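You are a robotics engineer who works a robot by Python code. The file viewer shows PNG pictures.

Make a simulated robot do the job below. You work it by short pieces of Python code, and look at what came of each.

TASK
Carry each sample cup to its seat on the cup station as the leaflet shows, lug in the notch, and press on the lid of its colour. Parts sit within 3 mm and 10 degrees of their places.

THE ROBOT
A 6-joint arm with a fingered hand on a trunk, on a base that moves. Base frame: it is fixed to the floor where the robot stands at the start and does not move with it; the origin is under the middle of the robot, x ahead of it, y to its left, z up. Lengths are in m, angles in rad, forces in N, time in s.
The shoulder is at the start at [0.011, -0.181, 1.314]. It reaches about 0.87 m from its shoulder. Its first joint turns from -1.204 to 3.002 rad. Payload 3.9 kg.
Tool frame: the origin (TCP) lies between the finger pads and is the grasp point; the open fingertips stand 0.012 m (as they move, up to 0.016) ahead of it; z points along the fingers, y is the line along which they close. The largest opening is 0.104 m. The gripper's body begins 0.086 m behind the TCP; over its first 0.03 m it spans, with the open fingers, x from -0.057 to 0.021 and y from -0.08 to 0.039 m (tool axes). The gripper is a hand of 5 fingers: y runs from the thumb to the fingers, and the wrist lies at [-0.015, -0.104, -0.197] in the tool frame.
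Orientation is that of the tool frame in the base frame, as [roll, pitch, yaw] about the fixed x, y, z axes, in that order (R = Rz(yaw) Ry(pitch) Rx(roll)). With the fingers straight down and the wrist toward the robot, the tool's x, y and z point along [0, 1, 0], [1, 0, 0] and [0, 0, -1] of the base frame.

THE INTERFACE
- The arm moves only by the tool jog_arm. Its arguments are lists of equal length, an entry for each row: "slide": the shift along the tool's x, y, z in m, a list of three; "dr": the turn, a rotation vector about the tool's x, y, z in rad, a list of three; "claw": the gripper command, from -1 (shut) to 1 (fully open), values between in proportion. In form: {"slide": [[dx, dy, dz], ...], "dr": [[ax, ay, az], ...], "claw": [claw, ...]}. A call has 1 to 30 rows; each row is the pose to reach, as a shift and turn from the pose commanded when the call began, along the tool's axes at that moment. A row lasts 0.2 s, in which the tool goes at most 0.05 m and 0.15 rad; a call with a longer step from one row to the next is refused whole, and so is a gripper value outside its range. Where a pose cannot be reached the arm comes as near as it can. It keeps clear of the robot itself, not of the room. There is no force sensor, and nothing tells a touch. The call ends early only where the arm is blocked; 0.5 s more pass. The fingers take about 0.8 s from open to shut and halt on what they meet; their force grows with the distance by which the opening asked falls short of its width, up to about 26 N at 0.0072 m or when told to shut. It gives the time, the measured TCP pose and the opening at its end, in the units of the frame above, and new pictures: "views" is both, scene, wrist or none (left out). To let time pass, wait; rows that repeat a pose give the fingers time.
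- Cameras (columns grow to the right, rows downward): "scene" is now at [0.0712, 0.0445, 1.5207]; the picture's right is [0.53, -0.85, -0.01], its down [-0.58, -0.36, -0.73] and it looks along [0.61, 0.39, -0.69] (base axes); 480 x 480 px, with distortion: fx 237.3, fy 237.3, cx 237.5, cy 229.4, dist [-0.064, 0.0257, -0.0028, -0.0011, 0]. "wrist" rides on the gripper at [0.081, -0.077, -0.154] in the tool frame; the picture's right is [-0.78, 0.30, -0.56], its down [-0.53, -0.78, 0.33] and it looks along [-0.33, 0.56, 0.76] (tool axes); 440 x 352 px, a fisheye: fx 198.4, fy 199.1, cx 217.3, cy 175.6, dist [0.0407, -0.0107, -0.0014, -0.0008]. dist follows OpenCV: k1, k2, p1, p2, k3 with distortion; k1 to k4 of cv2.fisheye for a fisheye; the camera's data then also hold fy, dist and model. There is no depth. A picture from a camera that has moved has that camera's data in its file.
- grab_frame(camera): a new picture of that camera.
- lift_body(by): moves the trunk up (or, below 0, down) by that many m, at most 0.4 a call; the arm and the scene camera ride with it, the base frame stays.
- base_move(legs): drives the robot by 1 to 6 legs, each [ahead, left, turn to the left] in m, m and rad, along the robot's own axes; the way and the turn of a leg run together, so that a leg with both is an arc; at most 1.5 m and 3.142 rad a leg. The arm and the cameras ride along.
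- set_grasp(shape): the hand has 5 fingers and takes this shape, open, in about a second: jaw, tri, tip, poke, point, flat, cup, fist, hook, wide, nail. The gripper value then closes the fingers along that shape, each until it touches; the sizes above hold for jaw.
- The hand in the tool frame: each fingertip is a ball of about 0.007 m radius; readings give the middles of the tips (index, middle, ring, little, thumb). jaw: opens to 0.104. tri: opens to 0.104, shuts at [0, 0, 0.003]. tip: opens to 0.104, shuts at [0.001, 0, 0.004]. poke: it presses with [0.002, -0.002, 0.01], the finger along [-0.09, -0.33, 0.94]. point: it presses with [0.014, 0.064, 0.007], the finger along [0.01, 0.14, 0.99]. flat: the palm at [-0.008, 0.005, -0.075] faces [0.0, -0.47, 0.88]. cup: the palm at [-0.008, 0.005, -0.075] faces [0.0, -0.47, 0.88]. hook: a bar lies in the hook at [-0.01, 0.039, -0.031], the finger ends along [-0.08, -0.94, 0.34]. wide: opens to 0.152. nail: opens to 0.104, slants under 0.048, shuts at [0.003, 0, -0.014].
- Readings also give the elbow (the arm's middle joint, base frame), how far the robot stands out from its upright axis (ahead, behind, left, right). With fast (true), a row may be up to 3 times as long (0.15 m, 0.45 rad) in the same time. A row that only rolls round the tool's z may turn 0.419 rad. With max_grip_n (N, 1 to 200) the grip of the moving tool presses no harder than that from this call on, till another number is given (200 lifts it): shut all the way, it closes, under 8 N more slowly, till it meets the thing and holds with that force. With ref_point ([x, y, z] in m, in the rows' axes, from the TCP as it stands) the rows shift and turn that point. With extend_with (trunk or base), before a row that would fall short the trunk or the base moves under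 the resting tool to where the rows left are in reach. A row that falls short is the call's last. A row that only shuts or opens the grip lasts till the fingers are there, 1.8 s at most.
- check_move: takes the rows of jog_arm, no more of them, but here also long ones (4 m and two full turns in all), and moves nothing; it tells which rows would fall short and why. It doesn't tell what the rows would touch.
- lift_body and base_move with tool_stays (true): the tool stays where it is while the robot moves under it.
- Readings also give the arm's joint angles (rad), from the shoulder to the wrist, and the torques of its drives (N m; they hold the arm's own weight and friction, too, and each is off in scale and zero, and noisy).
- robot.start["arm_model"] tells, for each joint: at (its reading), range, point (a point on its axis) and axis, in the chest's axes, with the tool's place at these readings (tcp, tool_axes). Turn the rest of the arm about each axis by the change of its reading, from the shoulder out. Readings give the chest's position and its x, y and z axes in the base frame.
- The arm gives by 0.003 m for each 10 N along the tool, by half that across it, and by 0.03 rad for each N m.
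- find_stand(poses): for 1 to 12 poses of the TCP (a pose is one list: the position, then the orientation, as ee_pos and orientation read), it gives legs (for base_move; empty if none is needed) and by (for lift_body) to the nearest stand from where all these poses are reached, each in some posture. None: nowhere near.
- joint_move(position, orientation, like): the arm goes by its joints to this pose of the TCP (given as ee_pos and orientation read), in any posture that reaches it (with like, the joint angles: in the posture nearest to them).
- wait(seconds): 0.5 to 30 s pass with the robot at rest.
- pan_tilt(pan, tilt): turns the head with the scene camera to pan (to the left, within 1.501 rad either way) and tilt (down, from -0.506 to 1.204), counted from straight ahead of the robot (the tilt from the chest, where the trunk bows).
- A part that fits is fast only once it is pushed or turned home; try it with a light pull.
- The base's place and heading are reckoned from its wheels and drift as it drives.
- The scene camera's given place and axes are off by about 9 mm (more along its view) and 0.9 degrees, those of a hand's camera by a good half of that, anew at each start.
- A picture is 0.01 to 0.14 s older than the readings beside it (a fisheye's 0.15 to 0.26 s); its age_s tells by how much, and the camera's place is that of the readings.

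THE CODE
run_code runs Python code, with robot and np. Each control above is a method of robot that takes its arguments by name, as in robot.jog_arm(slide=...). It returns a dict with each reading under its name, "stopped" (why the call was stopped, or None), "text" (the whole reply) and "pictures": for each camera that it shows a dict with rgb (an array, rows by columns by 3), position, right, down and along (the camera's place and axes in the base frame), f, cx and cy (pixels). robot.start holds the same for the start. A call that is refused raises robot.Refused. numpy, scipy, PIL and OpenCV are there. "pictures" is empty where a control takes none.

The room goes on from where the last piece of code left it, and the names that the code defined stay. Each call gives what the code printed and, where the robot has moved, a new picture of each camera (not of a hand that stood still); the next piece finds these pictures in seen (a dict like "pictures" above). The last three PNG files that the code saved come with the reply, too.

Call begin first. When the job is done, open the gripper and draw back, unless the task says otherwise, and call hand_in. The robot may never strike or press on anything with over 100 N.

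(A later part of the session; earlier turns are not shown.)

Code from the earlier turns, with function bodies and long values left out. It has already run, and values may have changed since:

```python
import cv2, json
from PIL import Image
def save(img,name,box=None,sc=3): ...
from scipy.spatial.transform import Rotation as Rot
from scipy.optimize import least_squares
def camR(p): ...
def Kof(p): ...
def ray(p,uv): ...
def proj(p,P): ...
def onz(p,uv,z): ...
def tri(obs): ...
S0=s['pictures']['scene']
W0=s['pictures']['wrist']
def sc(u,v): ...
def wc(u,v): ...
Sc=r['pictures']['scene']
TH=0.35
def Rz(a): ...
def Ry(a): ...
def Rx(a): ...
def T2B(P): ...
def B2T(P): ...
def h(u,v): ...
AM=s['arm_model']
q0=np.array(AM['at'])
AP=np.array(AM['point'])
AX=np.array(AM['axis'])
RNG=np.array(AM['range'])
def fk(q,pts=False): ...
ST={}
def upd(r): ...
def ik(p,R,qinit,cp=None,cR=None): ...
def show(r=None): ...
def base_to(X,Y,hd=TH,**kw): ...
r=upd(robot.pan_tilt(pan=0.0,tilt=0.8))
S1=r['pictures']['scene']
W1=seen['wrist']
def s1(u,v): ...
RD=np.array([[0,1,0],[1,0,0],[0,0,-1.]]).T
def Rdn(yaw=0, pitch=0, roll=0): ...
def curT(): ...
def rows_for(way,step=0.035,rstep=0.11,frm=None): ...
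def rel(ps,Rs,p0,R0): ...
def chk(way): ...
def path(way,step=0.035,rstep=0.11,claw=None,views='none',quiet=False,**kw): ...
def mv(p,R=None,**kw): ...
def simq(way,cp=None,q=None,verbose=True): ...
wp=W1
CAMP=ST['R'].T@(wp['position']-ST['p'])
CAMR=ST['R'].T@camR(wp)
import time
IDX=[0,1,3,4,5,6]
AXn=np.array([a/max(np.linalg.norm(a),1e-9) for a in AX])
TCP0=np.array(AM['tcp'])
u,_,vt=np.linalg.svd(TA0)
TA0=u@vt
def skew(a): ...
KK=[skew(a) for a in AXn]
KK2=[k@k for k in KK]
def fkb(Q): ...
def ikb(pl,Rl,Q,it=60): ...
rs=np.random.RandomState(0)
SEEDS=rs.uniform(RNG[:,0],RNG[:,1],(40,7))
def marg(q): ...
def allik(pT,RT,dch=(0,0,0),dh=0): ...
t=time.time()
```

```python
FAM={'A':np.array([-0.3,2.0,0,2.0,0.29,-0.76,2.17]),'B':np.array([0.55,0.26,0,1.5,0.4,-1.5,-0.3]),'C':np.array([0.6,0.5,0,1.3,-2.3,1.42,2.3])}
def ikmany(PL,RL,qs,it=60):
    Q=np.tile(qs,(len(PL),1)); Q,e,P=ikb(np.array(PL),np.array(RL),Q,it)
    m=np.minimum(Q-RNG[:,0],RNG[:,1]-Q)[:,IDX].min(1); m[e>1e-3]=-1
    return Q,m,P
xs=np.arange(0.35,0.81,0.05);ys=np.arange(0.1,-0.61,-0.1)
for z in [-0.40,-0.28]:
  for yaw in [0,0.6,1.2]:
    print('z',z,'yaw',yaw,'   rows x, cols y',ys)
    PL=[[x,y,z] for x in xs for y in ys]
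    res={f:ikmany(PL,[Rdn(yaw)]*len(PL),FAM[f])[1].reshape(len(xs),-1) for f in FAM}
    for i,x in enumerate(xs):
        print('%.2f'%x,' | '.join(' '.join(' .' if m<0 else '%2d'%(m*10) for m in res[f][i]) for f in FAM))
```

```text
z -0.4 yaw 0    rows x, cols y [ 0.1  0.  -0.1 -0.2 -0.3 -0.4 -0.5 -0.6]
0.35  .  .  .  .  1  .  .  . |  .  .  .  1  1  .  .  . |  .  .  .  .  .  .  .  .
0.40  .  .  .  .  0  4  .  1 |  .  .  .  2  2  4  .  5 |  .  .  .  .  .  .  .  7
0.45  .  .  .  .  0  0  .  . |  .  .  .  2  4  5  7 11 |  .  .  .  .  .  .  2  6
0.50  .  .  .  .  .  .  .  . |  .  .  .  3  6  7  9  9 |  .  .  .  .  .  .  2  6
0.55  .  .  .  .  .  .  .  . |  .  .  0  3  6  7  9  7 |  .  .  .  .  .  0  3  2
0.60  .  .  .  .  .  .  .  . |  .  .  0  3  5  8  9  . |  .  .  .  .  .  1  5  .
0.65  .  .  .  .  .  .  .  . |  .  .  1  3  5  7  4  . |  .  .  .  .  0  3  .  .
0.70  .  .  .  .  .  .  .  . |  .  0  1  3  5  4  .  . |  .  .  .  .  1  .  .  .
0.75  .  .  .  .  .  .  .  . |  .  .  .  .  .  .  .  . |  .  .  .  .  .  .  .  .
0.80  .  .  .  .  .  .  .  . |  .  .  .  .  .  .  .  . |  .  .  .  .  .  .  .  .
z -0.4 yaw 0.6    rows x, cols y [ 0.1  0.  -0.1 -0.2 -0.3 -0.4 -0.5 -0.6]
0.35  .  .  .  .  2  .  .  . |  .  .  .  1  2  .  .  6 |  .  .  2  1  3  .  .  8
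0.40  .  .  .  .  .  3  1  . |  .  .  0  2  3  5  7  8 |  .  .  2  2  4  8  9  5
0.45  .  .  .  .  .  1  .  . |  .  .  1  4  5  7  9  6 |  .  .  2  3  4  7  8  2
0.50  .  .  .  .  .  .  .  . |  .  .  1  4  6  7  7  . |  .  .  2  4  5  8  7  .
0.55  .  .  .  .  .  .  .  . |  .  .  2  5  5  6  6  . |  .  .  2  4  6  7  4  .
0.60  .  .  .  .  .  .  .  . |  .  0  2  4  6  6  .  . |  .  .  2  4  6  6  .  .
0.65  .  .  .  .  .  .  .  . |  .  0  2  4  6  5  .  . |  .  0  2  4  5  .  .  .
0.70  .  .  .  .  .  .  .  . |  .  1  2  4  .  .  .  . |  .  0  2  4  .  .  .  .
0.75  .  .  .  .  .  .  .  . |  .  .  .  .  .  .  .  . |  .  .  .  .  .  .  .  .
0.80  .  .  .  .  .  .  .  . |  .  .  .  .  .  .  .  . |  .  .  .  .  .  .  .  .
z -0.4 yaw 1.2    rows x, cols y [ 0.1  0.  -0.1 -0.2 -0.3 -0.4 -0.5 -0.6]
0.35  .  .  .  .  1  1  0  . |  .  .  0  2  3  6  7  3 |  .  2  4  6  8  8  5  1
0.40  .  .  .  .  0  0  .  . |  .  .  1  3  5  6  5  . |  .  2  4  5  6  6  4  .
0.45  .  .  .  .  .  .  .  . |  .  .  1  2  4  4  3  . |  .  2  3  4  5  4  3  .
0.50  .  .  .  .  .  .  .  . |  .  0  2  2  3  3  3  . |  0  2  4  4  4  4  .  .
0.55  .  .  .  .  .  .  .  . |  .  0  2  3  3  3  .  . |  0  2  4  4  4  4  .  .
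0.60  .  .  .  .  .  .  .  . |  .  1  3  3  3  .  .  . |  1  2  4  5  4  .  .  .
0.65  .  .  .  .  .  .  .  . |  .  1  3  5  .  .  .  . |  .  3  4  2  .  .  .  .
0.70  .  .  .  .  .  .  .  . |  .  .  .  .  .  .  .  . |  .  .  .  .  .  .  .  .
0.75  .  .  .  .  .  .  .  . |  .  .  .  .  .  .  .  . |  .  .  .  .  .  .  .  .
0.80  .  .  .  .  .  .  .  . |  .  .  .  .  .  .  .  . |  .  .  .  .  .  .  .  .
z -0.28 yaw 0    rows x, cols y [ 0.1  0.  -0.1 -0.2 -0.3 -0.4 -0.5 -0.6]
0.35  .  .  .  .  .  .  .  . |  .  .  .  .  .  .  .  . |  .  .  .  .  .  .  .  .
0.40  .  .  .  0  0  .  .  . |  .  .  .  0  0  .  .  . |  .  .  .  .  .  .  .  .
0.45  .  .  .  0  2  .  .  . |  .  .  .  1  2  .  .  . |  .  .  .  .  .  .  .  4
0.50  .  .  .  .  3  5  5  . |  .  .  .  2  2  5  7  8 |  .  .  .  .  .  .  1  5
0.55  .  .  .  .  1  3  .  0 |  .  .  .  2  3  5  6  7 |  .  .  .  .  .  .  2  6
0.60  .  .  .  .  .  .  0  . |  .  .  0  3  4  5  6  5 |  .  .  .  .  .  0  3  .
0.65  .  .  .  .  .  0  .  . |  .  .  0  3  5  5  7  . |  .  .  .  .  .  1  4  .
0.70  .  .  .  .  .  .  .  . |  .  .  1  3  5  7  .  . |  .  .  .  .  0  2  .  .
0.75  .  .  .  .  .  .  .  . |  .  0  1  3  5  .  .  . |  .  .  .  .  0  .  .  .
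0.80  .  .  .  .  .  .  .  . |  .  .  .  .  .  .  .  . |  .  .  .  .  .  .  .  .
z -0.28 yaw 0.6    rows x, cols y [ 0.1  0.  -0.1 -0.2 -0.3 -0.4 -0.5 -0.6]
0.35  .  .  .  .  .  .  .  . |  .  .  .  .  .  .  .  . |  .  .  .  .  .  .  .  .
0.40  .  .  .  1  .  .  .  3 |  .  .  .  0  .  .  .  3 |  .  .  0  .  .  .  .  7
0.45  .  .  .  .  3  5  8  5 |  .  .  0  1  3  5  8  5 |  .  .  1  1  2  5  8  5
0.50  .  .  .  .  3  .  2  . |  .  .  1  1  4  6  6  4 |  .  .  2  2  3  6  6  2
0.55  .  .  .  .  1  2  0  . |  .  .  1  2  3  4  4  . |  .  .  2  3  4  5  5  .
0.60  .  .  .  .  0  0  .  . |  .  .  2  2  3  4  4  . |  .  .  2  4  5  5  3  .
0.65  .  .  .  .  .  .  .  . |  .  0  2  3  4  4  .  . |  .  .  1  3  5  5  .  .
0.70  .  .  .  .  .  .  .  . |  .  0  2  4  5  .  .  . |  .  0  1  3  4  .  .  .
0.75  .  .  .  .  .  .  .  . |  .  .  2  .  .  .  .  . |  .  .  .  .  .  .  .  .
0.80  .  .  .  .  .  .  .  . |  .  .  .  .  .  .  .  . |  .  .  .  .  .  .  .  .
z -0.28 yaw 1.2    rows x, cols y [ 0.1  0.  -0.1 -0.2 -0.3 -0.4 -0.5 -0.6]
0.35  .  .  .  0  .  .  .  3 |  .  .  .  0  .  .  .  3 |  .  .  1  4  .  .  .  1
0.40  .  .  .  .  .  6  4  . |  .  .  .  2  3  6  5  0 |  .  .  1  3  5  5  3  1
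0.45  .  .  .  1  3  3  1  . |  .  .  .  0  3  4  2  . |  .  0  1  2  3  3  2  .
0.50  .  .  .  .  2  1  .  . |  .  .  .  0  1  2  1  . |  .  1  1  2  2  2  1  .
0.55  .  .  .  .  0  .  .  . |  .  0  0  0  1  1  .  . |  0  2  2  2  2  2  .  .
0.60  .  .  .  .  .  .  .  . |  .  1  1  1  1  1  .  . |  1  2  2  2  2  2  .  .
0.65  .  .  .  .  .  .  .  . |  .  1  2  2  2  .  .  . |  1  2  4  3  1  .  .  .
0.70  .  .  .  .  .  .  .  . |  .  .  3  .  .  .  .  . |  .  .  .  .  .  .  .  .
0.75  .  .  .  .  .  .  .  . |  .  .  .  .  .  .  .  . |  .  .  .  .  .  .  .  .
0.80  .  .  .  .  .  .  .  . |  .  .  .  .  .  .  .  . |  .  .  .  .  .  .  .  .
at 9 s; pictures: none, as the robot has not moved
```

```python
PTS={'g':[0.62,0.28,0.905],'b':[0.72,0.28,0.905],'r':[0.82,0.28,0.905],'s1':[0.665,0.017,0.94],'s2':[0.665,-0.085,0.98],'s3':[0.665,-0.185,1.02]}
yaws=np.arange(-1.0,2.61,0.2)
def standeval(X,Y,hd,dz,fam='B',PTS=PTS,yaws=yaws):
    c=np.array([X,Y,1.313+dz])+Rz(hd)@np.array([-0.025,0,0])
    PL=[Rz(-hd)@(np.array(p)-c) for p in PTS.values() for y in yaws];RL=[Rdn(y-hd) for p in PTS.values() for y in yaws]
    Q,m,P=ikmany(PL,RL,FAM[fam],40)
    return m.reshape(len(PTS),-1),Q,P@Rz(hd).T+c
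res=[]
t=time.time()
for X in [0.0,0.08,0.16]:
  for Y in [-0.05,0.04,0.12]:
    for hd in [0.6,0.8,1.0]:
      for dz in [0.03,-0.06]:
        m,_,_=standeval(X,Y,hd,dz); n=(m>0.15).sum(1); res.append((n.min(),n.sum(),X,Y,hd,dz,n))
res.sort(key=lambda r:(-r[0],-r[1]))
for r_ in res[:10]: print(r_)
print(time.time()-t)
m,Q,P=standeval(*res[0][2:6])
print('   ',' '.join('%4.1f'%y for y in yaws))
for k,row in zip(PTS,m): print('%3s'%k,' '.join('   .' if x<0 else '%4d'%(x*10) for x in row))
```

```text
(np.int64(2), np.int64(49), 0.16, 0.04, 0.6, 0.03, array([ 6,  8,  8, 17,  8,  2]))
(np.int64(1), np.int64(51), 0.08, 0.12, 0.6, 0.03, array([12, 13,  1, 16,  7,  2]))
(np.int64(1), np.int64(44), 0.08, 0.12, 0.6, -0.06, array([ 8, 16,  7, 10,  2,  1]))
(np.int64(0), np.int64(58), 0.0, 0.12, 0.6, 0.03, array([15,  6,  0, 16, 15,  6]))
(np.int64(0), np.int64(55), 0.08, 0.04, 0.8, 0.03, array([19, 13,  0, 17,  5,  1]))
(np.int64(0), np.int64(54), 0.16, -0.05, 1.0, 0.03, array([19, 16,  9, 10,  0,  0]))
(np.int64(0), np.int64(53), 0.0, 0.04, 0.6, 0.03, array([11,  0,  0, 16, 15, 11]))
(np.int64(0), np.int64(53), 0.08, 0.12, 0.8, 0.03, array([18, 16,  8,  8,  3,  0]))
(np.int64(0), np.int64(52), 0.08, 0.04, 0.6, 0.03, array([ 8,  9,  0, 16, 15,  4]))
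(np.int64(0), np.int64(52), 0.16, 0.04, 1.0, 0.03, array([17, 19, 14,  2,  0,  0]))
8.72883677482605
    -1.0 -0.8 -0.6 -0.4 -0.2 -0.0  0.2  0.4  0.6  0.8  1.0  1.2  1.4  1.6  1.8  2.0  2.2  2.4  2.6
  g    .    .    .    .    .    .    .    .    .    .    0    1    1    2    2    2    2    1    1
  b    .    0    0    0    0    0    0    1    1    2    2    2    3    3    3    3    .    .    .
  r    .    .    .    .    2    2    2    2    3    3    3    4    .    .    .    .    .    .    .
 s1    1    2    3    3    4    4    4    3    3    3    4    4    5    5    5    3    1    0    .
 s2    .    0    1    2    2    2    .    .    .    .    .    .    .    .    6    6    4    1    .
 s3    .    .    .    .    .    .    .    .    .    .    .    .    .    .    .    .    .    5    2
at 9 s; pictures: none, as the robot has not moved
```

```python
p,R=curT()
print(chk([(p+[0.05,-0.03,0.08],R)]))
mv(p+[0.05,-0.03,0.08],R)
r=upd(robot.base_move(legs=[[0,0,0.6]]));show();print(r['robot x, y, heading'])
for w in [([0.62,0.05,1.12],Rdn(0.6)),([0.62,0.05,1.12],Rdn(0.6,0.4)),([0.65,0.1,1.1],Rdn(0.8,0.0))]:
    print([(np.round(q,2).tolist(),round(m,2),np.round(e,2).tolist()) for q,m,e in allik(*w)])
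```

```text
every row is in reach
fingertips at the last pose, as now bent (base frame): [[0.616, 0.062, 1.144], [0.622, 0.047, 1.143], [0.628, 0.031, 1.147], [0.631, 0.016, 1.166], [0.508, 0.017, 1.145]]
t 11.0 stop None T [ 0.5412 -0.1572  1.1474] rpy [-3.141, 0.0, 1.92] w 0.1035 q [-0.372, 2.445, 0.0, 2.403, 0.747, -0.517, 1.843] elbowT [ 0.2392 -0.3183  1.5394]
  err [-0.0008  0.0034  0.002 ] [-0.  0.  0.]
t 12.9 stop None T [0.5979 0.1361 1.1473] rpy [-3.14, -0.002, 2.529] w 0.1035 q [-0.372, 2.445, 0.0, 2.403, 0.749, -0.515, 1.841] elbowT [ 0.4393 -0.1688  1.5411]
[0.0739, 0.1111, 0.959]
[([-0.19, 2.02, 0.0, 2.05, -1.73, 0.65, -2.37], np.float64(0.46), [0.44, -0.28, 1.45]), ([0.24, 1.32, 0.0, 2.07, -1.99, 1.33, -2.63], np.float64(0.37), [0.44, -0.3, 1.24]), ([0.18, 1.02, 0.0, 2.43, 0.86, -1.63, 0.7], np.float64(0.09), [0.43, -0.26, 1.15]), ([-0.12, 1.6, 0.0, 2.43, 0.94, -1.08, 1.05], np.float64(0.08), [0.43, -0.32, 1.32])]
[]
[([-0.48, 2.15, 0.0, 2.23, 0.81, -0.42, 1.32], np.float64(0.29), [0.47, -0.23, 1.46]), ([-0.51, 2.3, 0.0, 1.87, -1.25, 0.24, -2.83], np.float64(0.18), [0.47, -0.19, 1.49]), ([0.41, 0.54, 0.0, 2.21, 0.67, -1.84, 0.21], np.float64(0.16), [0.43, -0.12, 1.06])]
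at 13 s; pictures: scene, wrist
```

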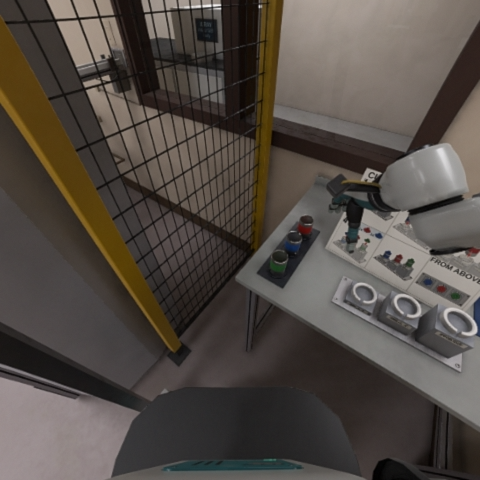

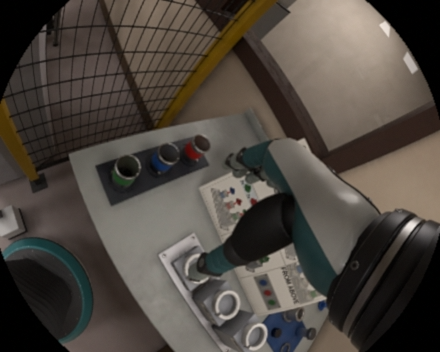

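```python
def jm(pT,RT,like):
    r=upd(robot.joint_move(position=[float(x) for x in T2B(pT)],orientation=[float(x) for x in Rot.from_matrix(Rz(TH)@RT).as_euler('xyz')],like=[float(x) for x in like])); show(); return r
w=([0.68,0.10,1.12],Rdn(0.7,0.1))
o=allik(*w);print([(np.round(q,2).tolist(),round(m,2),np.round(e,2).tolist()) for q,m,e in o])
qb=min(o,key=lambda x:np.abs(x[0]-FAM['B']).sum())[0]
Q=np.linspace(ST['q'],qb,8);p,R,P,A=fkb(Q)
print(B2T(p@ST['cR'].T+ST['cp']));print(B2T(P[:,2]@ST['cR'].T+ST['cp']))
r=jm(*w,qb)
r=upd(robot.pan_tilt(pan=-0.45,tilt=0.85))
```

```text
[([-0.46, 2.11, 0.0, 2.18, 0.66, -0.45, 1.48], np.float64(0.33), [0.46, -0.24, 1.45]), ([0.43, 0.56, 0.0, 2.17, 0.61, -1.75, 0.26], np.float64(0.26), [0.44, -0.13, 1.07]), ([-0.48, 2.33, 0.0, 1.84, -1.47, 0.2, -2.51], np.float64(0.24), [0.46, -0.18, 1.5]), ([0.45, 0.94, 0.0, 1.88, -2.19, 1.45, -2.97], np.float64(0.03), [0.46, -0.22, 1.15])]
[[0.5955 0.1387 1.1479]
 [0.6495 0.1079 1.1864]
 [0.6888 0.0692 1.2078]
 [0.7133 0.0343 1.2089]
 [0.7238 0.0146 1.1919]
 [0.7215 0.0182 1.1644]
 [0.7071 0.0478 1.137 ]
 [0.6801 0.1    1.1199]]
[[ 0.4388 -0.1681  1.5386]
 [ 0.4372 -0.2421  1.4878]
 [ 0.4339 -0.2935  1.4175]
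 [ 0.4317 -0.3168  1.3353]
 [ 0.4321 -0.3094  1.2505]
 [ 0.4346 -0.2721  1.1728]
 [ 0.4372 -0.2091  1.1109]
 [ 0.4363 -0.127   1.0714]]
t 14.3 stop None T [0.68   0.1007 1.1192] rpy [3.042, 0.0, 2.62] w 0.1035 q [-0.468, 2.128, 0.0, 2.189, 0.635, -0.456, 1.518] elbowT [ 0.4627 -0.2344  1.4574]
at 16 s; pictures: scene, wrist
```

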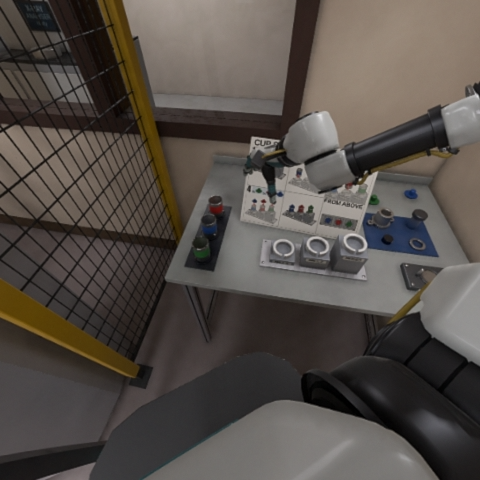

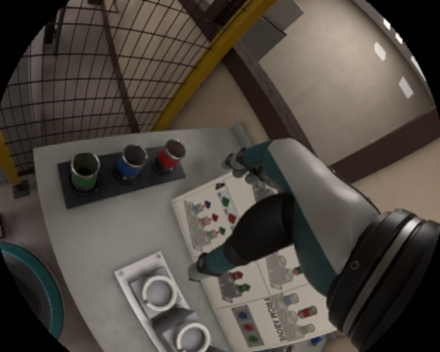

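```python
print(r['text'])
for w in [([0.72,0.12,1.05],Rdn(0.6,0.3)),([0.74,0.12,1.10],Rdn(0.6,0.4)),([0.72,0.15,1.02],Rdn(0.6,0.0)),([0.72,0.15,1.05],Rdn(0.5,0.2,0.3)),([0.72,0.15,1.05],Rdn(0.5,0.2,-0.3))]:
    print([(np.round(q,2).tolist(),round(m,2),np.round(e,2).tolist()) for q,m,e in allik(*w)])
    print(chk([(np.array(w[0]),w[1])]))
```

```text
time_s: 15.6
ee_pos: [0.6044, 0.3277, 1.1191]
orientation: [3.041, 0.001, 2.619]
width: 0.1035
shape: jaw
fingertips: [[0.0057, 0.0583, 0.0033], [-0.0108, 0.059, 0.004], [-0.0279, 0.0591, 0.0002], [-0.0427, 0.0579, -0.019], [0.0007, -0.0587, 0.0024]]
joint angles: [-0.468, 2.128, 0.0, 2.189, 0.635, -0.456, 1.518]
joint torques: [10.51, 11.64, 0.71, -1.42, -0.65, -0.03, -0.17]
elbow: [0.515, -0.0615, 1.4574]
trunk travel left (down, up): [-0.416, 0.041]
robot x, y, heading: [0.0739, 0.1111, 0.959]
stands out: [0.559, 0.308, 0.284, 0.548]
chest position: [0.0585, 0.0838, 1.3145]
chest axes: [[0.575, 0.8181, -0.0058], [-0.8181, 0.5751, 0.0035], [0.0062, 0.0027, 1.0]]
head pan, tilt: [-0.449, 0.848]
[([0.25, 0.42, 0.0, 2.04, 0.32, -1.32, 0.2], np.float64(0.47), [0.38, -0.12, 1.03]), ([-0.84, 2.26, 0.0, 1.9, -0.35, -0.5, 2.58], np.float64(0.31), [0.51, -0.17, 1.43]), ([0.27, 0.84, 0.0, 1.83, -2.43, 1.07, -2.91], np.float64(0.09), [0.43, -0.22, 1.11])]
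every row is in reach
fingertips at the last pose, as now bent (base frame): [[0.663, 0.408, 1.065], [0.678, 0.4, 1.064], [0.691, 0.389, 1.068], [0.699, 0.374, 1.086], [0.603, 0.314, 1.032]]
[([0.31, 0.49, 0.0, 2.06, 0.36, -1.28, 0.24], np.float64(0.45), [0.4, -0.12, 1.05]), ([-0.72, 2.19, 0.0, 1.91, -0.35, -0.49, 2.52], np.float64(0.38), [0.49, -0.2, 1.44]), ([0.33, 0.9, 0.0, 1.83, -2.39, 1.03, -2.89], np.float64(0.11), [0.44, -0.22, 1.13])]
every row is in reach
fingertips at the last pose, as now bent (base frame): [[0.681, 0.414, 1.121], [0.695, 0.405, 1.12], [0.708, 0.394, 1.124], [0.715, 0.378, 1.14], [0.623, 0.322, 1.076]]
[([0.49, 0.22, 0.0, 1.79, 0.21, -1.62, 0.05], np.float64(0.39), [0.4, -0.02, 1.04]), ([-0.93, 2.54, 0.0, 1.74, -0.02, -0.18, 2.56], np.float64(0.03), [0.52, -0.08, 1.45])]
every row is in reach
fingertips at the last pose, as now bent (base frame): [[0.654, 0.438, 1.018], [0.668, 0.429, 1.017], [0.682, 0.419, 1.021], [0.693, 0.409, 1.04], [0.591, 0.339, 1.019]]
[([0.33, 0.42, 0.0, 1.96, 0.48, -1.36, 0.43], np.float64(0.56), [0.4, -0.1, 1.04]), ([0.35, 0.76, 0.0, 1.69, -2.3, 1.12, -2.81], np.float64(0.2), [0.44, -0.19, 1.1]), ([-0.87, 2.39, 0.0, 1.69, -0.89, -0.27, -2.73], np.float64(0.17), [0.51, -0.13, 1.45])]
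would fall short: row 1 (row 1: joint 6 at its end (1 is at the shoulder); short by 0.021 m and 0.087 rad; another posture of the arm reaches the last pose; with extend_with the robot looks for a place from which the rows are in reach)
fingertips at the last pose, as now bent (base frame): [[0.66, 0.433, 1.061], [0.673, 0.423, 1.055], [0.686, 0.411, 1.054], [0.697, 0.394, 1.067], [0.584, 0.347, 1.038]]
[([0.43, 0.0, 0.0, 1.88, -0.28, -1.46, -0.12], np.float64(0.4), [0.35, 0.03, 1.03])]
would fall short: row 1 (row 1: joint 2 at its end (1 is at the shoulder); short by 0.018 m and 0.07 rad; another posture of the arm reaches the last pose; with extend_with the robot looks for a place from which the rows are in reach)
fingertips at the last pose, as now bent (base frame): [[0.656, 0.436, 1.057], [0.67, 0.426, 1.062], [0.68, 0.415, 1.07], [0.683, 0.405, 1.092], [0.59, 0.341, 1.038]]
at 16 s; pictures: scene, wrist
```

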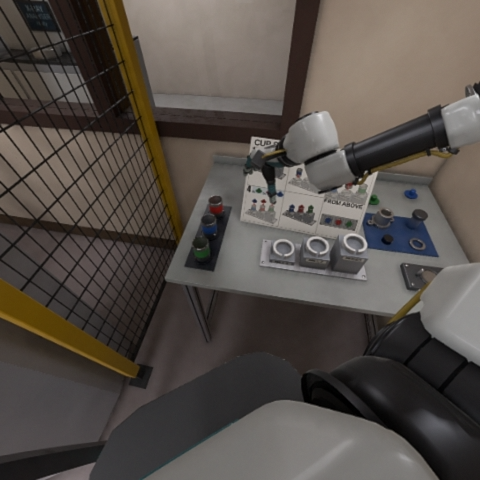

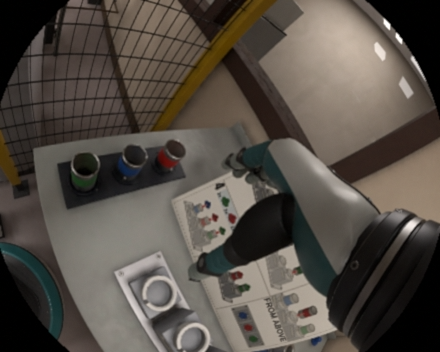

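```python
w=([0.72,0.12,1.10],Rdn(0.6,0.45))
o=allik(*w);qb=min(o,key=lambda x:np.abs(x[0]-FAM['B']).sum())[0];print(qb)
Q=np.linspace(ST['q'],qb,8);p,R,P,A=fkb(Q)
print(B2T(p@ST['cR'].T+ST['cp']))
r=jm(*w,qb);print(r['text'])
```

```text
[ 0.2289  0.4893  0.      2.1444  0.3192 -1.2311  0.2798]
[[0.6771 0.1021 1.1219]
 [0.7057 0.0741 1.1379]
 [0.7258 0.0504 1.1436]
 [0.7381 0.0354 1.1401]
 [0.7434 0.0331 1.1296]
 [0.7422 0.0462 1.1163]
 [0.7347 0.0756 1.1048]
 [0.7199 0.12   1.1   ]]
t 18.2 stop None T [0.7209 0.1205 1.1008] rpy [2.692, 0.004, 2.52] w 0.1035 q [-0.707, 2.135, 0.0, 2.021, -0.34, -0.618, 2.429] elbowT [ 0.4885 -0.2144  1.4254]
time_s: 18.2
ee_pos: [0.6359, 0.3604, 1.1008]
orientation: [2.692, 0.004, 2.52]
width: 0.1035
shape: jaw
fingertips: [[0.0057, 0.0583, 0.0033], [-0.0108, 0.059, 0.004], [-0.0279, 0.0591, 0.0002], [-0.0427, 0.0579, -0.019], [0.0007, -0.0587, 0.0024]]
joint angles: [-0.707, 2.135, 0.0, 2.021, -0.34, -0.618, 2.429]
joint torques: [11.75, 9.44, 0.73, -0.44, -0.1, -0.8, -0.19]
elbow: [0.5324, -0.0339, 1.4254]
trunk travel left (down, up): [-0.416, 0.041]
robot x, y, heading: [0.0739, 0.1111, 0.959]
stands out: [0.594, 0.308, 0.284, 0.544]
chest position: [0.0587, 0.0839, 1.3145]
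chest axes: [[0.575, 0.8181, -0.006], [-0.8181, 0.5751, 0.0036], [0.0064, 0.0029, 1.0]]
head pan, tilt: [-0.449, 0.848]
at 18 s; pictures: scene, wrist
```

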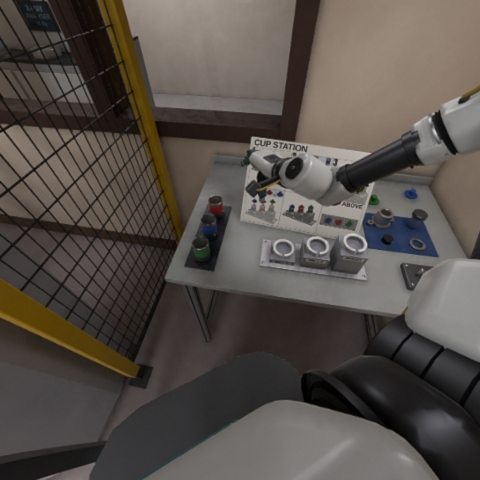

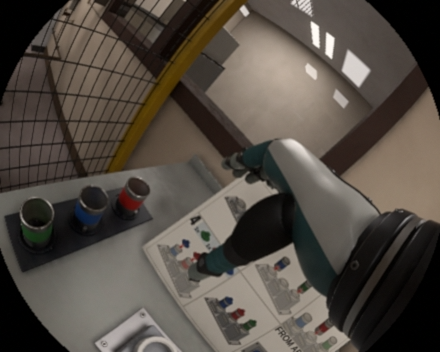

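```python
w=([0.70,0.15,1.08],Rdn(0.5,0.3,-0.3))
o=allik(*w);print([(np.round(q,2).tolist(),round(m,2),np.round(e,2).tolist()) for q,m,e in o])
print(chk([(np.array(w[0]),w[1])]))
qb=min(o,key=lambda x:np.abs(x[0]-FAM['B']).sum())[0];print(qb)
Q=np.linspace(ST['q'],qb,8);p,R,P,A=fkb(Q)
print(B2T(p@ST['cR'].T+ST['cp']))
try:
    r=jm(*w,qb)
except robot.Refused as e: print('refused',e)
```

```text
[([0.39, -0.04, 0.0, 2.02, -0.3, -1.45, -0.17], np.float64(0.36), [0.33, 0.03, 1.02])]
would fall short: row 1 (row 1: joint 2 at its end (1 is at the shoulder); short by 0.004 m and 0.035 rad; another posture of the arm reaches the last pose; with extend_with the robot looks for a place from which the rows are in reach)
fingertips at the last pose, as now bent (base frame): [[0.635, 0.429, 1.091], [0.648, 0.419, 1.096], [0.659, 0.408, 1.104], [0.661, 0.396, 1.125], [0.573, 0.334, 1.061]]
[ 0.3914 -0.0398  0.      2.0216 -0.2984 -1.4529 -0.1692]
[[ 0.7171  0.1227  1.1037]
 [ 0.7666  0.0555  1.1519]
 [ 0.7907 -0.0111  1.1696]
 [ 0.7946 -0.0572  1.1562]
 [ 0.7846 -0.0661  1.1221]
 [ 0.7655 -0.0303  1.0853]
 [ 0.7384  0.0465  1.0662]
 [ 0.6999  0.15    1.08  ]]
refused it found no way there; nothing moved
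at 18 s; pictures: scene, wrist
```

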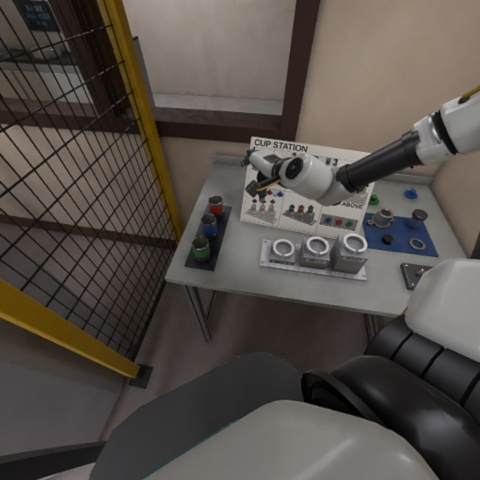

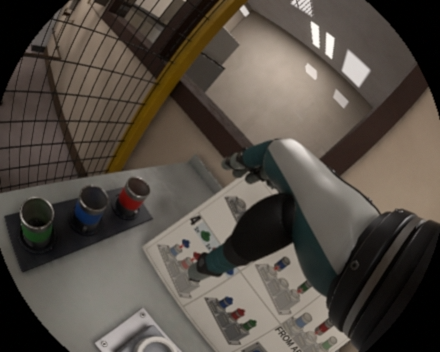

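```python
def poseof(q):
    p,R,P,A=fkb(np.array([q])); return B2T(ST['cp']+ST['cR']@p[0]),Rz(TH).T@ST['cR']@R[0]
qb=np.array([0.2289,0.4893,0,2.1444,0.3192,-1.2311,0.2798])
Q=np.linspace(ST['q'],qb,6)
for q in Q[1:]:
    pT,RT=poseof(q); print(pT,q)
    try: r=jm(pT,RT,q)
    except robot.Refused as e: print('refused',e); break
    if np.abs(ST['q']-q).max()>0.5: print('other posture');break
```

```text
[0.7658 0.0499 1.1503] [-0.5198  1.8059  0.      2.0457 -0.2082 -0.7406  1.9992]
t 19.6 stop None T [0.765  0.0488 1.1508] rpy [2.536, 0.065, 2.329] w 0.1035 q [-0.508, 1.806, 0.0, 2.065, -0.188, -0.754, 1.979] elbowT [ 0.4535 -0.2907  1.3645]
[ 0.7816 -0.0091  1.1543] [-0.3326  1.4767  0.      2.0704 -0.0763 -0.8632  1.5693]
t 21.2 stop None T [ 0.7802 -0.0107  1.1555] rpy [2.508, 0.08, 2.176] w 0.1035 q [-0.29, 1.424, 0.0, 2.093, -0.052, -0.881, 1.487] elbowT [ 0.4152 -0.3233  1.258 ]
[ 0.776  -0.0224  1.1269] [-0.1455  1.1476  0.      2.095   0.0555 -0.9859  1.1395]
t 22.6 stop None T [ 0.7742 -0.0232  1.1273] rpy [2.58, 0.069, 2.129] w 0.1035 q [-0.152, 1.162, 0.0, 2.107, 0.052, -0.995, 1.155] elbowT [ 0.399  -0.3089  1.179 ]
[0.7544 0.0236 1.0981] [ 0.0417  0.8184  0.      2.1197  0.1874 -1.1085  0.7096]
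t 24.7 stop None T [0.7532 0.0246 1.0973] rpy [2.679, 0.036, 2.244] w 0.1035 q [0.056, 0.799, 0.0, 2.128, 0.182, -1.134, 0.695] elbowT [ 0.3892 -0.2345  1.0875]
[0.721  0.1192 1.1   ] [ 0.2289  0.4893  0.      2.1444  0.3192 -1.2311  0.2798]
t 26.1 stop None T [0.7213 0.1197 1.0991] rpy [2.696, 0.001, 2.52] w 0.1035 q [0.241, 0.475, 0.0, 2.147, 0.311, -1.253, 0.269] elbowT [ 0.3845 -0.1317  1.0341]
at 26 s; pictures: scene, wrist
```

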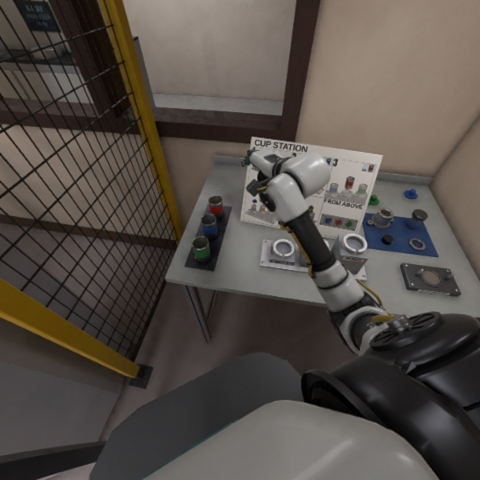

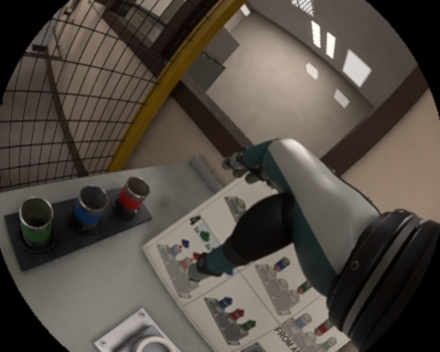

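```python
def camat(pT,RT):
    R=Rz(TH)@RT;C=R@CAMR;d=dict(W1);d.update(position=T2B(pT)+R@CAMP,right=C[:,0],down=C[:,1],along=C[:,2]);return d
def pj(p,PT): return proj(p,T2B(PT))
def oz(p,uv,z): return B2T(onz(p,uv,z))
def triT(obs):
    P,e=tri(obs);return B2T(P),np.array(e)
def simq(way,verbose=True,q=None):
    ps,Rs=rows_for(way,0.04,0.12); q=(ST['q'] if q is None else q).copy()[None]; worst=0;mm=9
    for p,R in zip(ps,Rs):
        q,e,P=ikb(ST['cR'].T@(p-ST['cp']),ST['cR'].T@R,q,10); worst=max(worst,e[0]); mm=min(mm,marg(q[0]))
    P=B2T(P[0]@ST['cR'].T+ST['cp'])
    if verbose: print('q',np.round(q[0],2),'worst',round(worst,4),'margin',round(mm,2),'elbow',np.round(P[2],2),'wrist',np.round(P[4],2))
    return q[0],worst,mm
LF=np.array([[0.924,0.166,1.128],[0.915,-0.265,1.125],[0.80,-0.255,0.844],[0.806,0.183,0.844]])
for w in [([0.74,-0.16,1.05],Rdn(-0.2,0.5)),([0.76,-0.2,1.05],Rdn(-0.3,0.6)),([0.74,-0.05,1.03],Rdn(-0.3,0.6)),([0.76,-0.2,1.1],Rdn(-0.3,0.5))]:
    w=(np.array(w[0]),w[1]);simq([w]);c=camat(*w);print(B2T(c['position']),np.round(pj(c,LF)).tolist())
```

```text
q [-0.47  1.13  0.    2.08 -0.18 -1.13  1.64] worst 0.0829 margin 0.33 elbow [ 0.42 -0.32  1.29] wrist [ 0.55 -0.08  1.15]
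[ 0.6172 -0.0529  1.149 ] [[58.0, -11.0], [272.0, 132.0], [183.0, 265.0], [-30.0, 168.0]]
q [-0.52  1.16  0.    1.96 -0.34 -1.12  1.83] worst 0.0827 margin 0.34 elbow [ 0.43 -0.32  1.3 ] wrist [ 0.56 -0.1   1.13]
[ 0.6397 -0.0785  1.1343] [[17.0, -18.0], [246.0, 123.0], [160.0, 277.0], [-68.0, 183.0]]
q [-0.03  0.46  0.    1.95 -0.61 -1.23  1.11] worst 0.0 margin 0.36 elbow [ 0.32 -0.17  1.02] wrist [ 0.55 -0.01  1.13]
[0.6197 0.0715 1.1143] [[103.0, 3.0], [291.0, 150.0], [223.0, 270.0], [-3.0, 206.0]]
q [-0.48  1.49  0.    2.13  0.17 -1.27  1.8 ] worst 0.1185 margin 0.32 elbow [ 0.38 -0.29  1.14] wrist [ 0.58 -0.07  1.21]
[ 0.6485 -0.0812  1.199 ] [[0.0, 11.0], [233.0, 139.0], [152.0, 276.0], [-54.0, 199.0]]
at 26 s; pictures: none, as the robot has not moved
```

```python
def grab(cam='wrist'):
    r=robot.grab_frame(camera=cam); return r['pictures'][cam]
def rect(p,O,U,V,w,hh,res):
    # O top-left, U right unit, V down unit (table frame)
    a,b=np.meshgrid(np.arange(0,w,res),np.arange(0,hh,res))
    P=np.array(O)+a[...,None]*np.array(U)+b[...,None]*np.array(V)
    uv=pj(p,P.reshape(-1,3)).reshape(a.shape+(2,)).astype(np.float32)
    return cv2.remap(p['rgb'],uv[...,0],uv[...,1],cv2.INTER_CUBIC)
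def leafrect(p,name):
    U=np.array([-0.012,-1,0]);V=LF[3]-LF[0];V[1]=0;V/=np.linalg.norm(V)
    Image.fromarray(rect(p,LF[0]-0.03*U-0.02*V,U,V,0.5,0.35,0.0004)).save(name)
w=(np.array([0.76,-0.05,1.05]),Rdn(-0.25,0.55));simq([w])
path([w]);robot.wait(seconds=0.5);W2=grab();leafrect(W2,'a.png')
```

```text
q [ 0.03  0.55  0.    1.96 -0.43 -1.27  1.04] worst 0.0 margin 0.37 elbow [ 0.35 -0.18  1.03] wrist [ 0.57 -0.02  1.16]
t 28.1 stop None T [ 0.7602 -0.0513  1.053 ] rpy [2.589, -0.01, 1.671] w 0.1035 q [0.033, 0.546, 0.0, 1.97, -0.436, -1.283, 1.037] elbowT [ 0.3476 -0.1845  1.0335]
  err [ 0.0002 -0.0013  0.003 ] [ 0.009  -0.005   0.0002]
at 29 s; pictures: scene, wrist, a.png
```

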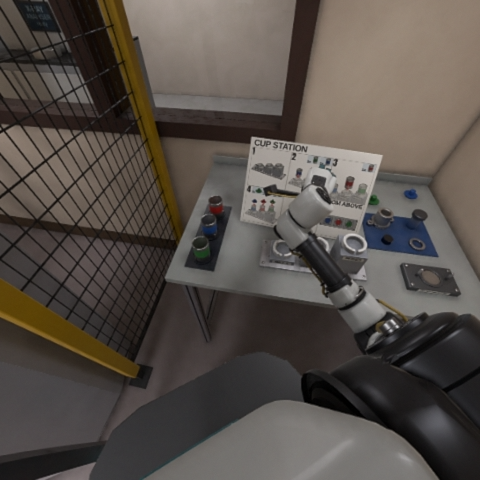

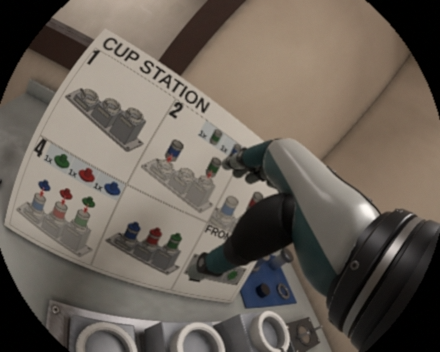

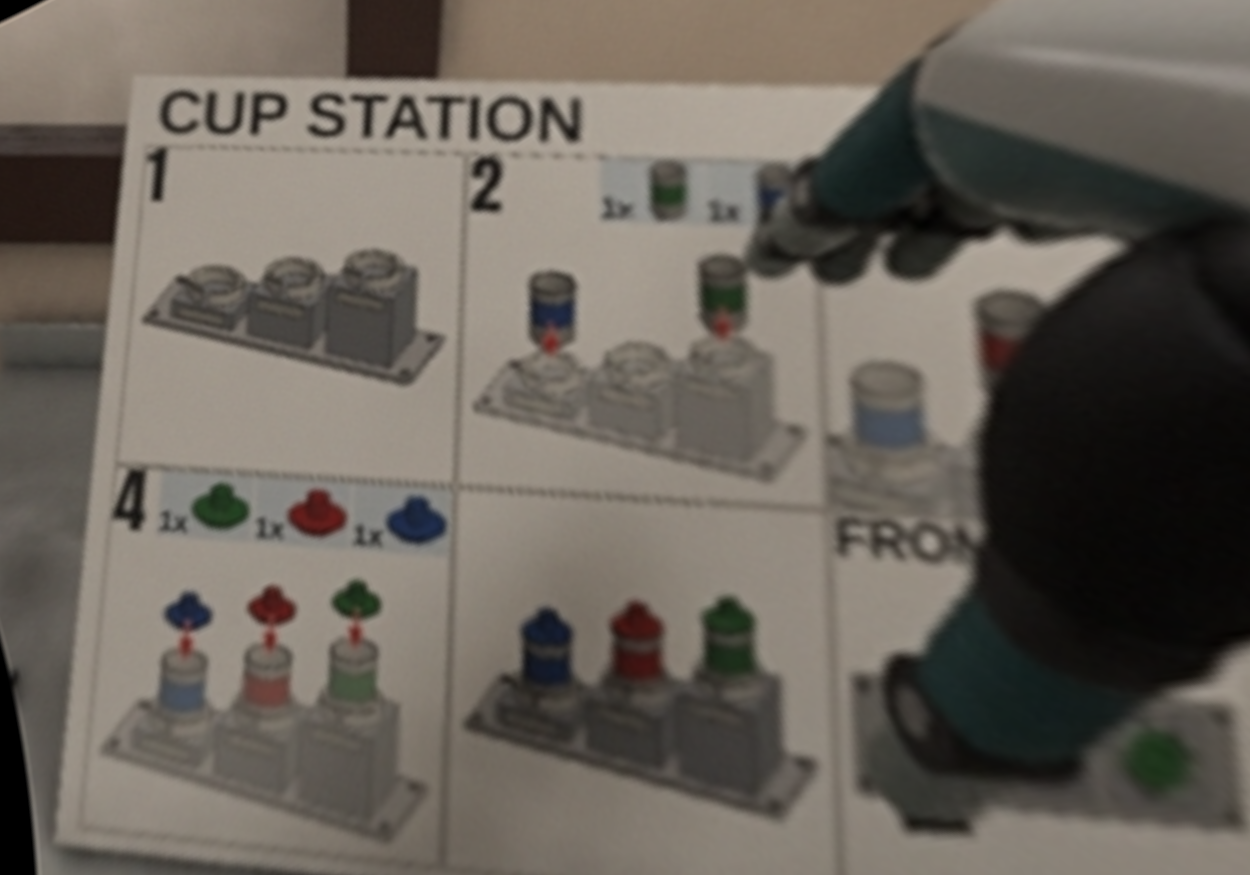

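```python
CUP0={'g':np.array([0.62,0.279,0.92]),'b':np.array([0.722,0.279,0.92]),'r':np.array([0.821,0.277,0.92])}
C=np.array(list(CUP0.values()))
for w in [([0.70,0.20,0.97],Rdn(0.9,0.2)),([0.76,0.27,0.97],Rdn(0.6,0.2)),([0.70,0.27,0.97],Rdn(1.2,0.1)),([0.66,0.17,0.95],Rdn(1.2,0.2))]:
    w=(np.array(w[0]),w[1]);simq([(np.array([0.70,0.12,1.05]),Rdn(0.5,0.3)),w]);c=camat(*w);print(B2T(c['position']),np.round(pj(c,C)).tolist())
w=(np.array([0.70,0.20,0.97]),Rdn(0.9,0.2))
path([(np.array([0.70,0.12,1.05]),Rdn(0.5,0.3)),w]);robot.wait(seconds=0.5);V1=grab();save(V1['rgb'],'a.png',(0,60,280,300),4)
```

```text
q [ 0.34  0.18  0.    1.8   0.39 -1.3  -0.21] worst 0.0 margin 0.4 elbow [ 0.36 -0.04  1.02] wrist [0.62 0.08 1.14]
[0.571  0.167  1.1064] [[108.0, 167.0], [186.0, 168.0], [235.0, 169.0]]
q [ 0.57 -0.03  0.    1.4  -0.04 -1.12  0.01] worst 0.0 margin 0.37 elbow [0.38 0.06 1.05] wrist [0.65 0.18 1.14]
[0.627  0.2766 1.1064] [[69.0, 289.0], [160.0, 237.0], [218.0, 203.0]]
q [ 0.57  0.07  0.    1.52  0.46 -1.44 -0.51] worst 0.0 margin 0.4 elbow [0.4  0.03 1.05] wrist [0.67 0.15 1.16]
[0.5916 0.2135 1.1163] [[122.0, 205.0], [207.0, 219.0], [262.0, 226.0]]
q [ 0.21  0.37  0.    1.89  0.77 -1.3  -0.42] worst 0.0 margin 0.4 elbow [ 0.36 -0.11  1.02] wrist [0.62 0.03 1.12]
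[0.5465 0.1003 1.0864] [[167.0, 134.0], [229.0, 158.0], [270.0, 175.0]]
t 32.0 stop None T [0.7009 0.2021 0.966 ] rpy [2.946, 0.002, 2.818] w 0.1035 q [0.339, 0.166, 0.0, 1.798, 0.37, -1.307, -0.216] elbowT [ 0.3586 -0.0337  1.015 ]
  err [ 0.0009  0.0021 -0.004 ] [-0.0047  0.0012 -0.0028]
at 33 s; pictures: scene, wrist, a.png
```

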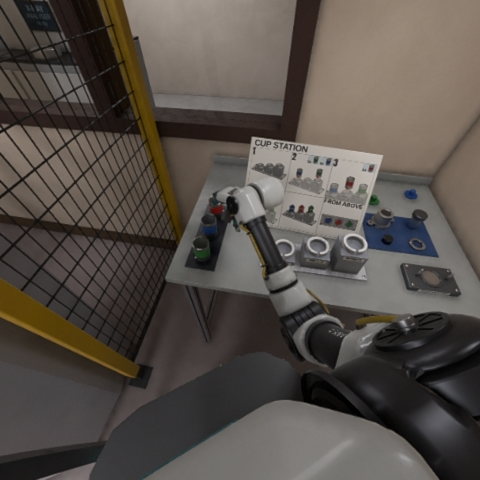

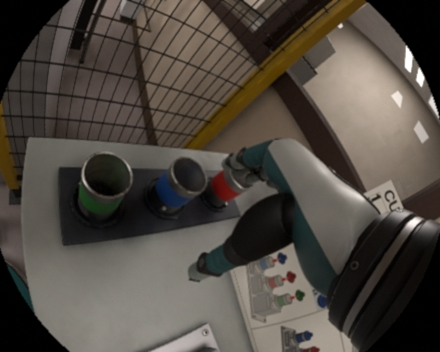

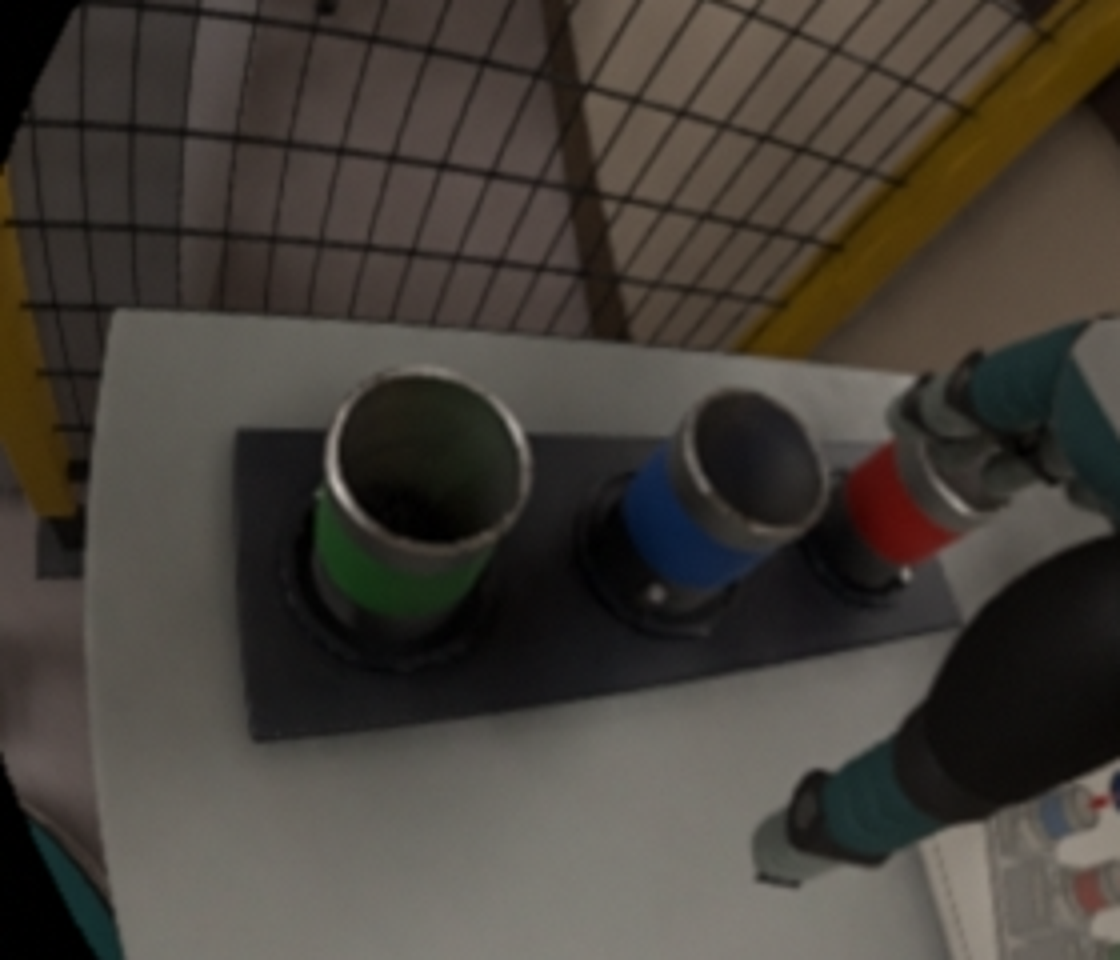

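```python
VIEWS=[]
def snap(cam='wrist',wait=0.5):
    r=upd(robot.wait(seconds=wait)); g=robot.grab_frame(camera=cam); p=g['pictures'][cam]
    p['tp']=ST['p'].copy();p['tR']=ST['R'].copy();p['base']=list(r['robot x, y, heading']);p['q']=ST['q'].copy()
    VIEWS.append(p); return p
V1['tp']=ST['p'].copy();V1['tR']=ST['R'].copy()
ws=[([0.66,0.19,0.97],Rdn(1.3,0.2)),([0.70,0.29,0.98],Rdn(1.3,0.0)),([0.74,0.30,0.98],Rdn(0.6,0.2)),([0.70,0.25,0.98],Rdn(0.0,0.2)),([0.78,0.20,0.98],Rdn(0.3,0.2)),([0.78,0.26,0.99],Rdn(1.1,0.0))]
ws=[(np.array(a),b) for a,b in ws]
for i in range(len(ws)): simq(ws[:i+1])
```

```text
q [ 0.3   0.34  0.    1.86  0.82 -1.39 -0.49] worst 0.0 margin 0.62 elbow [ 0.38 -0.09  1.03] wrist [0.64 0.05 1.14]
q [ 0.7   0.02  0.    1.36  0.41 -1.54 -0.6 ] worst 0.0 margin 0.42 elbow [0.41 0.07 1.08] wrist [0.69 0.19 1.18]
q [ 0.59 -0.12  0.    1.4  -0.13 -1.14  0.03] worst 0.0 margin 0.29 elbow [0.36 0.08 1.06] wrist [0.63 0.21 1.15]
q [ 0.46 -0.27  0.    1.48 -0.75 -1.24  0.62] worst 0.0 margin 0.13 elbow [0.3  0.11 1.04] wrist [0.56 0.23 1.15]
q [ 0.53  0.04  0.    1.47 -0.2  -1.17  0.3 ] worst 0.0 margin 0.13 elbow [0.38 0.03 1.04] wrist [0.65 0.14 1.15]
q [ 0.85  0.12  0.    1.1   0.41 -1.39 -0.52] worst 0.0 margin 0.13 elbow [0.46 0.06 1.12] wrist [0.75 0.16 1.19]
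at 33 s; pictures: none, as the robot has not moved
```

```python
VC=[V1]
for w in ws:
    r=path([w],step=0.03)
    if r['stopped']: break
    VC.append(snap())
def gam(img,g=0.6): return (255*(img/255.)**g).astype(np.uint8)
def mosaic(imgs,name,cols=3,sc=1):
    H=max(i.shape[0] for i in imgs);W=max(i.shape[1] for i in imgs);rows=-(-len(imgs)//cols)
    M=np.zeros((rows*H,cols*W,3),np.uint8)
    for k,i in enumerate(imgs): M[k//cols*H:k//cols*H+i.shape[0],k%cols*W:k%cols*W+i.shape[1]]=i
    save(M,name,None,sc)
mosaic([gam(v['rgb']) for v in VC[1:]],'a.png',3,1.3)
def top(p,c,z,half=0.05,res=0.0004):
    # rectified on plane z; up = +X, right = -Y
    return rect(p,[c[0]+half,c[1]+half,z],[0,-1,0],[-1,0,0],2*half-1e-9,2*half-1e-9,res)
mosaic([gam(top(v,CUP0[k],0.86),0.55) for k in 'rbg' for v in VC],'b.png',7,1)
```

```text
t 33.7 stop None T [0.6593 0.1884 0.9705] rpy [2.944, 0.006, -3.061] w 0.1035 q [0.293, 0.337, 0.0, 1.881, 0.806, -1.407, -0.483] elbowT [ 0.3751 -0.0861  1.0235]
  err [-0.0007 -0.0016  0.0005] [-0.0039 -0.0051  0.0014]
t 35.6 stop None T [0.7005 0.2898 0.9824] rpy [3.139, -0.003, -3.063] w 0.1035 q [0.702, 0.012, 0.0, 1.386, 0.407, -1.557, -0.593] elbowT [0.4128 0.0687 1.0773]
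  err [ 0.0005 -0.0002  0.0024] [ 0.0033  0.0022 -0.0006]
t 38.0 stop None T [0.7379 0.3019 0.9782] rpy [2.946, 0.003, 2.531] w 0.1035 q [0.581, -0.126, 0.0, 1.412, -0.136, -1.147, 0.019] elbowT [0.3601 0.085  1.0553]
  err [-0.0021  0.0019 -0.0018] [-0.005   0.0019  0.0102]
t 39.6 stop None T [0.7167 0.2712 0.978 ] rpy [2.941, -0.003, 2.173] w 0.1035 q [0.494, -0.223, 0.0, 1.484, -0.513, -1.176, 0.374] elbowT [0.3235 0.0994 1.043 ]
  err [ 0.0167  0.0212 -0.002 ] [ 0.0031 -0.0002  0.2522]
t 41.5 stop None T [0.7797 0.2004 0.9812] rpy [2.941, 0.0, 2.223] w 0.1035 q [0.522, 0.035, 0.0, 1.485, -0.209, -1.189, 0.295] elbowT [0.3785 0.0367 1.0431]
  err [-0.0003  0.0004  0.0012] [ 0.0002 -0.0006  0.0022]
t 44.1 stop None T [0.7801 0.262  0.9915] rpy [-3.14, 0.002, 3.027] w 0.1035 q [0.852, 0.112, 0.0, 1.122, 0.401, -1.407, -0.515] elbowT [0.4558 0.056  1.1213]
  err [0.0001 0.002  0.0015] [-0.0023 -0.0011  0.0062]
at 45 s; pictures: scene, wrist, a.png, b.png
```

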